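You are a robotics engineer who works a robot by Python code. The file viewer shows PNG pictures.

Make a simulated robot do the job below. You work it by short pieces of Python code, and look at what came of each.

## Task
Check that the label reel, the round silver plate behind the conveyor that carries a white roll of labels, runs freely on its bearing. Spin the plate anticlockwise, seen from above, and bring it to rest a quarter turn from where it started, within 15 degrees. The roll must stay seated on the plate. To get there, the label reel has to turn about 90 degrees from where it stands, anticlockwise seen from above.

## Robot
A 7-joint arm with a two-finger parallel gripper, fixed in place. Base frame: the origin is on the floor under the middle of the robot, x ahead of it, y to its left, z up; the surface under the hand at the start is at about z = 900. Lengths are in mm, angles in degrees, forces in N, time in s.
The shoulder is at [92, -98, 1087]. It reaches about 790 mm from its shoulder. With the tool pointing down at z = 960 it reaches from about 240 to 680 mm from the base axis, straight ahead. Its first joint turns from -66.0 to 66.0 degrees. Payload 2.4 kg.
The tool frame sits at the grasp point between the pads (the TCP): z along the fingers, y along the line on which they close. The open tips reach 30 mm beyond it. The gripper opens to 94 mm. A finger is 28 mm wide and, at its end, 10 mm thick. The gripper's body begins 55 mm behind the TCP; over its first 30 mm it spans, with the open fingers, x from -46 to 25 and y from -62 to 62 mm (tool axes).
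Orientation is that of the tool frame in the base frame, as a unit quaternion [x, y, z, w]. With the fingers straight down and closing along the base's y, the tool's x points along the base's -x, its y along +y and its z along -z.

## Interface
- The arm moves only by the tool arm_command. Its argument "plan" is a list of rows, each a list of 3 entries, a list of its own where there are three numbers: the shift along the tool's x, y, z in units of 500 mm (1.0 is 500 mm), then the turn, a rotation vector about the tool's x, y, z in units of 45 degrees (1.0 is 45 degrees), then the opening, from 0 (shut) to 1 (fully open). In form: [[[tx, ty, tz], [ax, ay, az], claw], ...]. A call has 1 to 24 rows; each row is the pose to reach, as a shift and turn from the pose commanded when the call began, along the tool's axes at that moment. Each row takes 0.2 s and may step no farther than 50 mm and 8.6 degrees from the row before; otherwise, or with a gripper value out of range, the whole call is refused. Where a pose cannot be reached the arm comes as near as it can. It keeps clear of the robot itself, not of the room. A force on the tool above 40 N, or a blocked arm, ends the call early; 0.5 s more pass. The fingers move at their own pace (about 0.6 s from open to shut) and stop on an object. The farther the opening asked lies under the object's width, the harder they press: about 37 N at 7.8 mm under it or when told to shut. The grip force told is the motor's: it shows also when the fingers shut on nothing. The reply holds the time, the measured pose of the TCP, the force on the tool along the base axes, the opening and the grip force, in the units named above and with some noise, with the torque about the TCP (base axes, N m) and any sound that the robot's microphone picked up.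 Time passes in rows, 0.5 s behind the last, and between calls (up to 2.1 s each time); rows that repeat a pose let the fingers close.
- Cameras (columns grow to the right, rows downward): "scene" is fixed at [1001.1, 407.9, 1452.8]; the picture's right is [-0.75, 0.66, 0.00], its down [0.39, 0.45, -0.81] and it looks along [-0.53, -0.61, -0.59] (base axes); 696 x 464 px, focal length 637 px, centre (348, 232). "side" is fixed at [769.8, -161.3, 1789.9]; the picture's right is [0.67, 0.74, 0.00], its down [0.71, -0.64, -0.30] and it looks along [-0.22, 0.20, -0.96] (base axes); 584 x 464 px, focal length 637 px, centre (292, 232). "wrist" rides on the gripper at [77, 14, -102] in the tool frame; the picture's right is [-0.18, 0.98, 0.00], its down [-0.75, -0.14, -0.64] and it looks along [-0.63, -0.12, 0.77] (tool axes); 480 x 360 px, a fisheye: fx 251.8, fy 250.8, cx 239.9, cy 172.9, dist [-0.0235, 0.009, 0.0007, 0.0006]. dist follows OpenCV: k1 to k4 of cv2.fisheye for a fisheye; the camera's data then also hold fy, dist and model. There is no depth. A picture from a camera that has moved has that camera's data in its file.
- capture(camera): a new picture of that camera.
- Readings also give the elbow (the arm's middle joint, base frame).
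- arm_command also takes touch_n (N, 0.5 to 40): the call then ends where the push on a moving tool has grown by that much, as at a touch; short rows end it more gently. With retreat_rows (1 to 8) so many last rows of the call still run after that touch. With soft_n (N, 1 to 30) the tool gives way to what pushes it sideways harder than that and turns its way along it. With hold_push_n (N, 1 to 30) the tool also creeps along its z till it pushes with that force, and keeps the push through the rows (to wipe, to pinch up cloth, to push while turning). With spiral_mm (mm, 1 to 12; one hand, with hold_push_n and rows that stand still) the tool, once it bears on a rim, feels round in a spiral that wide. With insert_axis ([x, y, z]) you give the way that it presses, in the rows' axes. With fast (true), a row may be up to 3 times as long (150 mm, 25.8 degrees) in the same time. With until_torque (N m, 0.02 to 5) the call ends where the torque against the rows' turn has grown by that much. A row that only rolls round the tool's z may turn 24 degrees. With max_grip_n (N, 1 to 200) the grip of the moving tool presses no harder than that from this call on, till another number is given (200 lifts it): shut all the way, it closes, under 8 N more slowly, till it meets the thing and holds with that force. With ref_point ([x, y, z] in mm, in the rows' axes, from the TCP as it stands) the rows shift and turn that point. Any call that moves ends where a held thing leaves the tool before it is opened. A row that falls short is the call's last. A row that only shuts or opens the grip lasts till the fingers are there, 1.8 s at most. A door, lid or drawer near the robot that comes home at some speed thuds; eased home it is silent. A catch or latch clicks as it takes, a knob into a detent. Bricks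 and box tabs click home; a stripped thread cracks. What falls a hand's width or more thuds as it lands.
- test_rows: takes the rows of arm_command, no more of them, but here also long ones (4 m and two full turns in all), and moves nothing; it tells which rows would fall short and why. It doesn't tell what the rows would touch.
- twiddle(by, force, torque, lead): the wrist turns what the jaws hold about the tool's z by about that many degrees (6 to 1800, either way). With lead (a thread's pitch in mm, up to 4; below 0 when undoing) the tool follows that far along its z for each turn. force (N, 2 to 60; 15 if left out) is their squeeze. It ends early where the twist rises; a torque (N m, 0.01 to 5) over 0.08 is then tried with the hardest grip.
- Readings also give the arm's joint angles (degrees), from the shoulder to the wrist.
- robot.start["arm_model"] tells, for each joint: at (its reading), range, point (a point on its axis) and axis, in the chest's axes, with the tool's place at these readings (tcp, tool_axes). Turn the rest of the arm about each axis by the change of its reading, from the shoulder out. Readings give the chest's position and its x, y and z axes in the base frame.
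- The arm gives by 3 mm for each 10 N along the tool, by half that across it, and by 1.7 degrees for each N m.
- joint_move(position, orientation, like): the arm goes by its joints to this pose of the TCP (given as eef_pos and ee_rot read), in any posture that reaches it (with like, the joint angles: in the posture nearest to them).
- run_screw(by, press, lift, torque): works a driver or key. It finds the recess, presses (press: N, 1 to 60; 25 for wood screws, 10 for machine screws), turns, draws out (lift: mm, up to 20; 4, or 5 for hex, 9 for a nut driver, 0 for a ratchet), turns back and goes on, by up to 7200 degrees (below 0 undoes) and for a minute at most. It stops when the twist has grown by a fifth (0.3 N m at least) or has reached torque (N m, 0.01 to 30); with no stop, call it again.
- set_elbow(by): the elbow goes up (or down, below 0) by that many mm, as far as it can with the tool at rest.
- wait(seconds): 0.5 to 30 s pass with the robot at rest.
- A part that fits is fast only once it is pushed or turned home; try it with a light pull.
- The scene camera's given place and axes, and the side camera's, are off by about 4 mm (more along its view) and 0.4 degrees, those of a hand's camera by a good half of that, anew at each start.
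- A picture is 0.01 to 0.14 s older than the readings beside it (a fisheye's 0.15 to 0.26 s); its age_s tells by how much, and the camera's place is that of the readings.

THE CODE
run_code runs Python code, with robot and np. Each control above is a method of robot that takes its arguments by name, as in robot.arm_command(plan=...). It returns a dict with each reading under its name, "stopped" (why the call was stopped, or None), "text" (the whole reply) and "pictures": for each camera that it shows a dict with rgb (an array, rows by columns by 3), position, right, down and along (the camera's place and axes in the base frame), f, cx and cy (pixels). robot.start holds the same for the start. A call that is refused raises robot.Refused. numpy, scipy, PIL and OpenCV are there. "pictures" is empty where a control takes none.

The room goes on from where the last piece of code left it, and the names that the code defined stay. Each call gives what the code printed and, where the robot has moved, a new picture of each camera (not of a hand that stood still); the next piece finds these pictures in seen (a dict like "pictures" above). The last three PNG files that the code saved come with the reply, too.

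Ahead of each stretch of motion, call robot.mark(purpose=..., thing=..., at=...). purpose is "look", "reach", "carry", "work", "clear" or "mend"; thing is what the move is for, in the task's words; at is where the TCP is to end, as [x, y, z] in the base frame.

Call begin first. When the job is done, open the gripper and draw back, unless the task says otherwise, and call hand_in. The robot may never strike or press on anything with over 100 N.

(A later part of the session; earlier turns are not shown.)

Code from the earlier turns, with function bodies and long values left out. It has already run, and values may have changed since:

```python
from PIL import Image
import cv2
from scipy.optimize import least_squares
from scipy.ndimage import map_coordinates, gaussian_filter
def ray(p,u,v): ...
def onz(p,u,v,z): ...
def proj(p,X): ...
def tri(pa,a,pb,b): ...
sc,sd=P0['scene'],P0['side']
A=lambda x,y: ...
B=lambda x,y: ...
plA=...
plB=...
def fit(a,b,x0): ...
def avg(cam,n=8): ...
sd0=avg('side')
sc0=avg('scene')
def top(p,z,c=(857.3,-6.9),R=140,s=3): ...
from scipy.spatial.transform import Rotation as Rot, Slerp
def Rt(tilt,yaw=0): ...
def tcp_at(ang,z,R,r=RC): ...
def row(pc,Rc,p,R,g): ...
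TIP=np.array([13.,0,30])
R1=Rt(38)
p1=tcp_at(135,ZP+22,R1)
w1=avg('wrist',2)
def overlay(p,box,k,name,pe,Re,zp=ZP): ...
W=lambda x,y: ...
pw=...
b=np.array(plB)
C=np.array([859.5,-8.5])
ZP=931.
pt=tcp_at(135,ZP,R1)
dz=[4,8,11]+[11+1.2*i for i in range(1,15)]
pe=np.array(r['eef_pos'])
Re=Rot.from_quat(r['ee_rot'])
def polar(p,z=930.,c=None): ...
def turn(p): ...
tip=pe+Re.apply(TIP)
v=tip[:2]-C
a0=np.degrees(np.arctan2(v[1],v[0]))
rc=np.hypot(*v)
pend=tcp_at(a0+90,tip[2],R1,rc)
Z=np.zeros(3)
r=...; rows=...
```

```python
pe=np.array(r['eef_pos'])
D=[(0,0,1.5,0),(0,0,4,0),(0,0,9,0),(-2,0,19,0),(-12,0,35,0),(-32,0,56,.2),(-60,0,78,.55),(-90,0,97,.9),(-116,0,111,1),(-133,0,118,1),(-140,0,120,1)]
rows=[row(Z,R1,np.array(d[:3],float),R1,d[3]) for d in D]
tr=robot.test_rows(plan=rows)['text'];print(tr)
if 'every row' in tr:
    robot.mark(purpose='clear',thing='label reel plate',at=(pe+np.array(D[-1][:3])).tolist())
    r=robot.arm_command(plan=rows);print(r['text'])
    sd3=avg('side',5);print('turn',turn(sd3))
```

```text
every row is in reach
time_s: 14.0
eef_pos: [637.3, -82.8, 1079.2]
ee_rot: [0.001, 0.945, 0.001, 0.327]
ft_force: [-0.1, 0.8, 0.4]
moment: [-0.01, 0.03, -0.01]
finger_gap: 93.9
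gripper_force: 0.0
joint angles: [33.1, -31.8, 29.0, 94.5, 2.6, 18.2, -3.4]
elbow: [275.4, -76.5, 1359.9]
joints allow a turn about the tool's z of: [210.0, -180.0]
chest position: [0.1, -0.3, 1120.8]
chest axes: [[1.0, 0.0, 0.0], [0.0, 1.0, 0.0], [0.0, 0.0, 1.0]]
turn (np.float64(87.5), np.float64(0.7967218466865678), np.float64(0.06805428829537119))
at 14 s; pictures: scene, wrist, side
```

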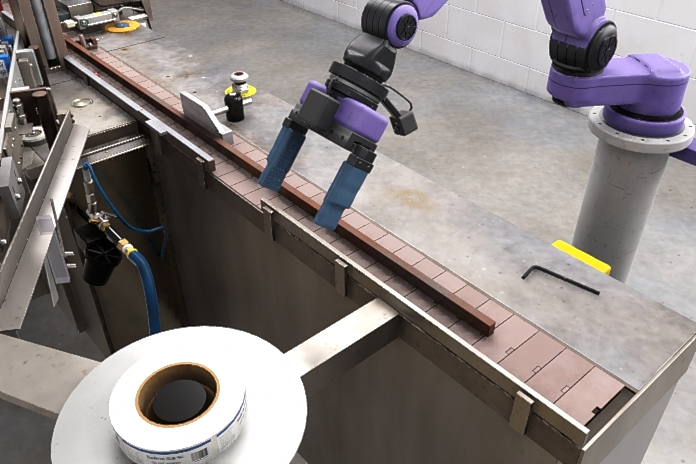

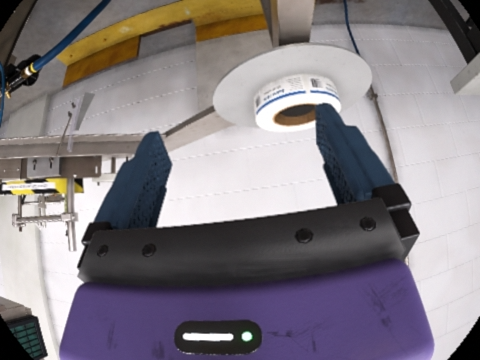

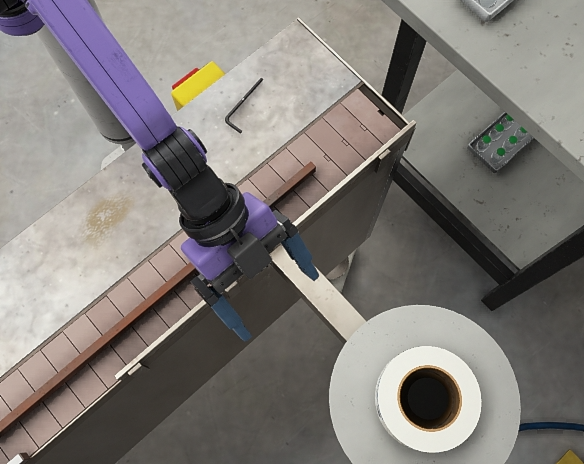

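```python
robot.wait(seconds=1.5)
sd4=avg('side',5);sc4=avg('scene',3);print('turn',turn(sd4))
Image.fromarray(np.hstack([sc0['avg'][320:464,40:320],sc4['avg'][320:464,40:320]]).astype(np.uint8)).resize((1680,432),Image.LANCZOS).save('a.png')
```

```text
turn (np.float64(87.5), np.float64(0.8011468694528493), np.float64(0.06925173952949204))
at 15 s; pictures: scene, wrist, side, a.png
```

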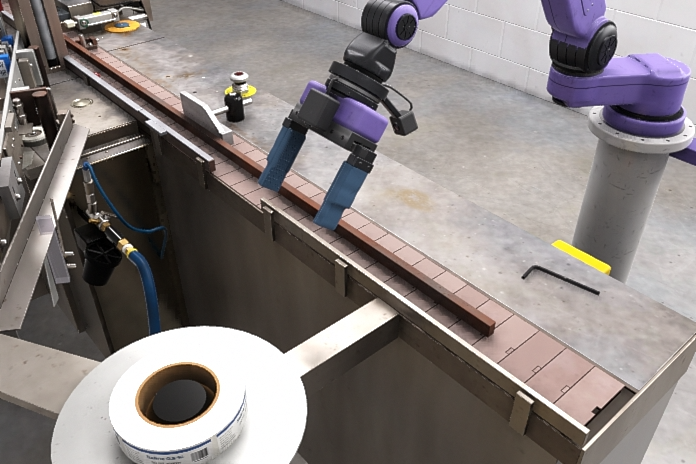

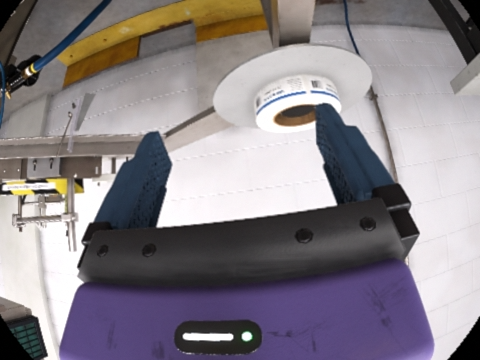

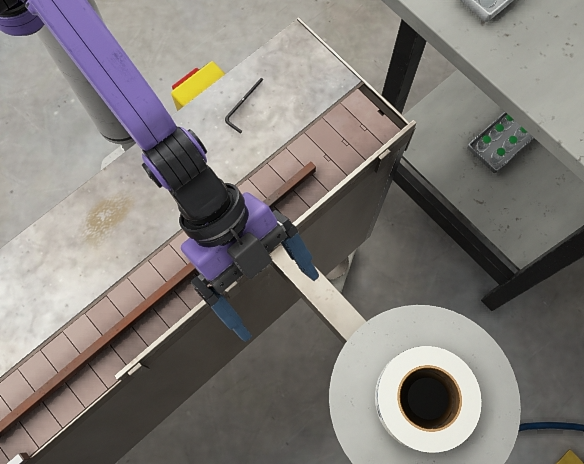

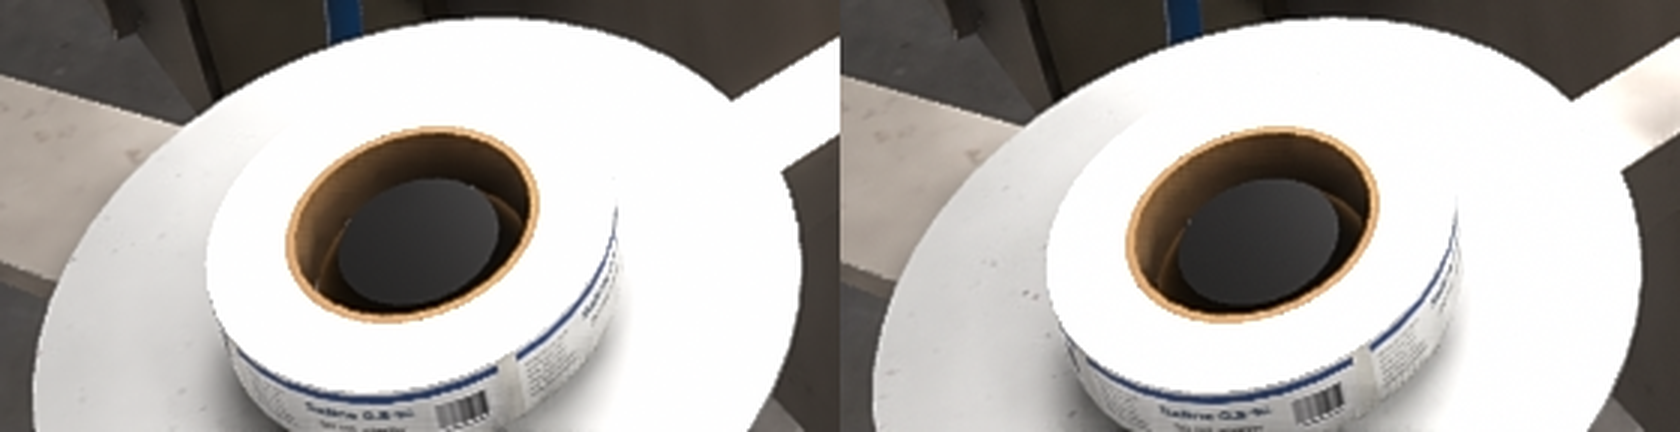

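Request:
hand_in()

```text
Handed in.
```

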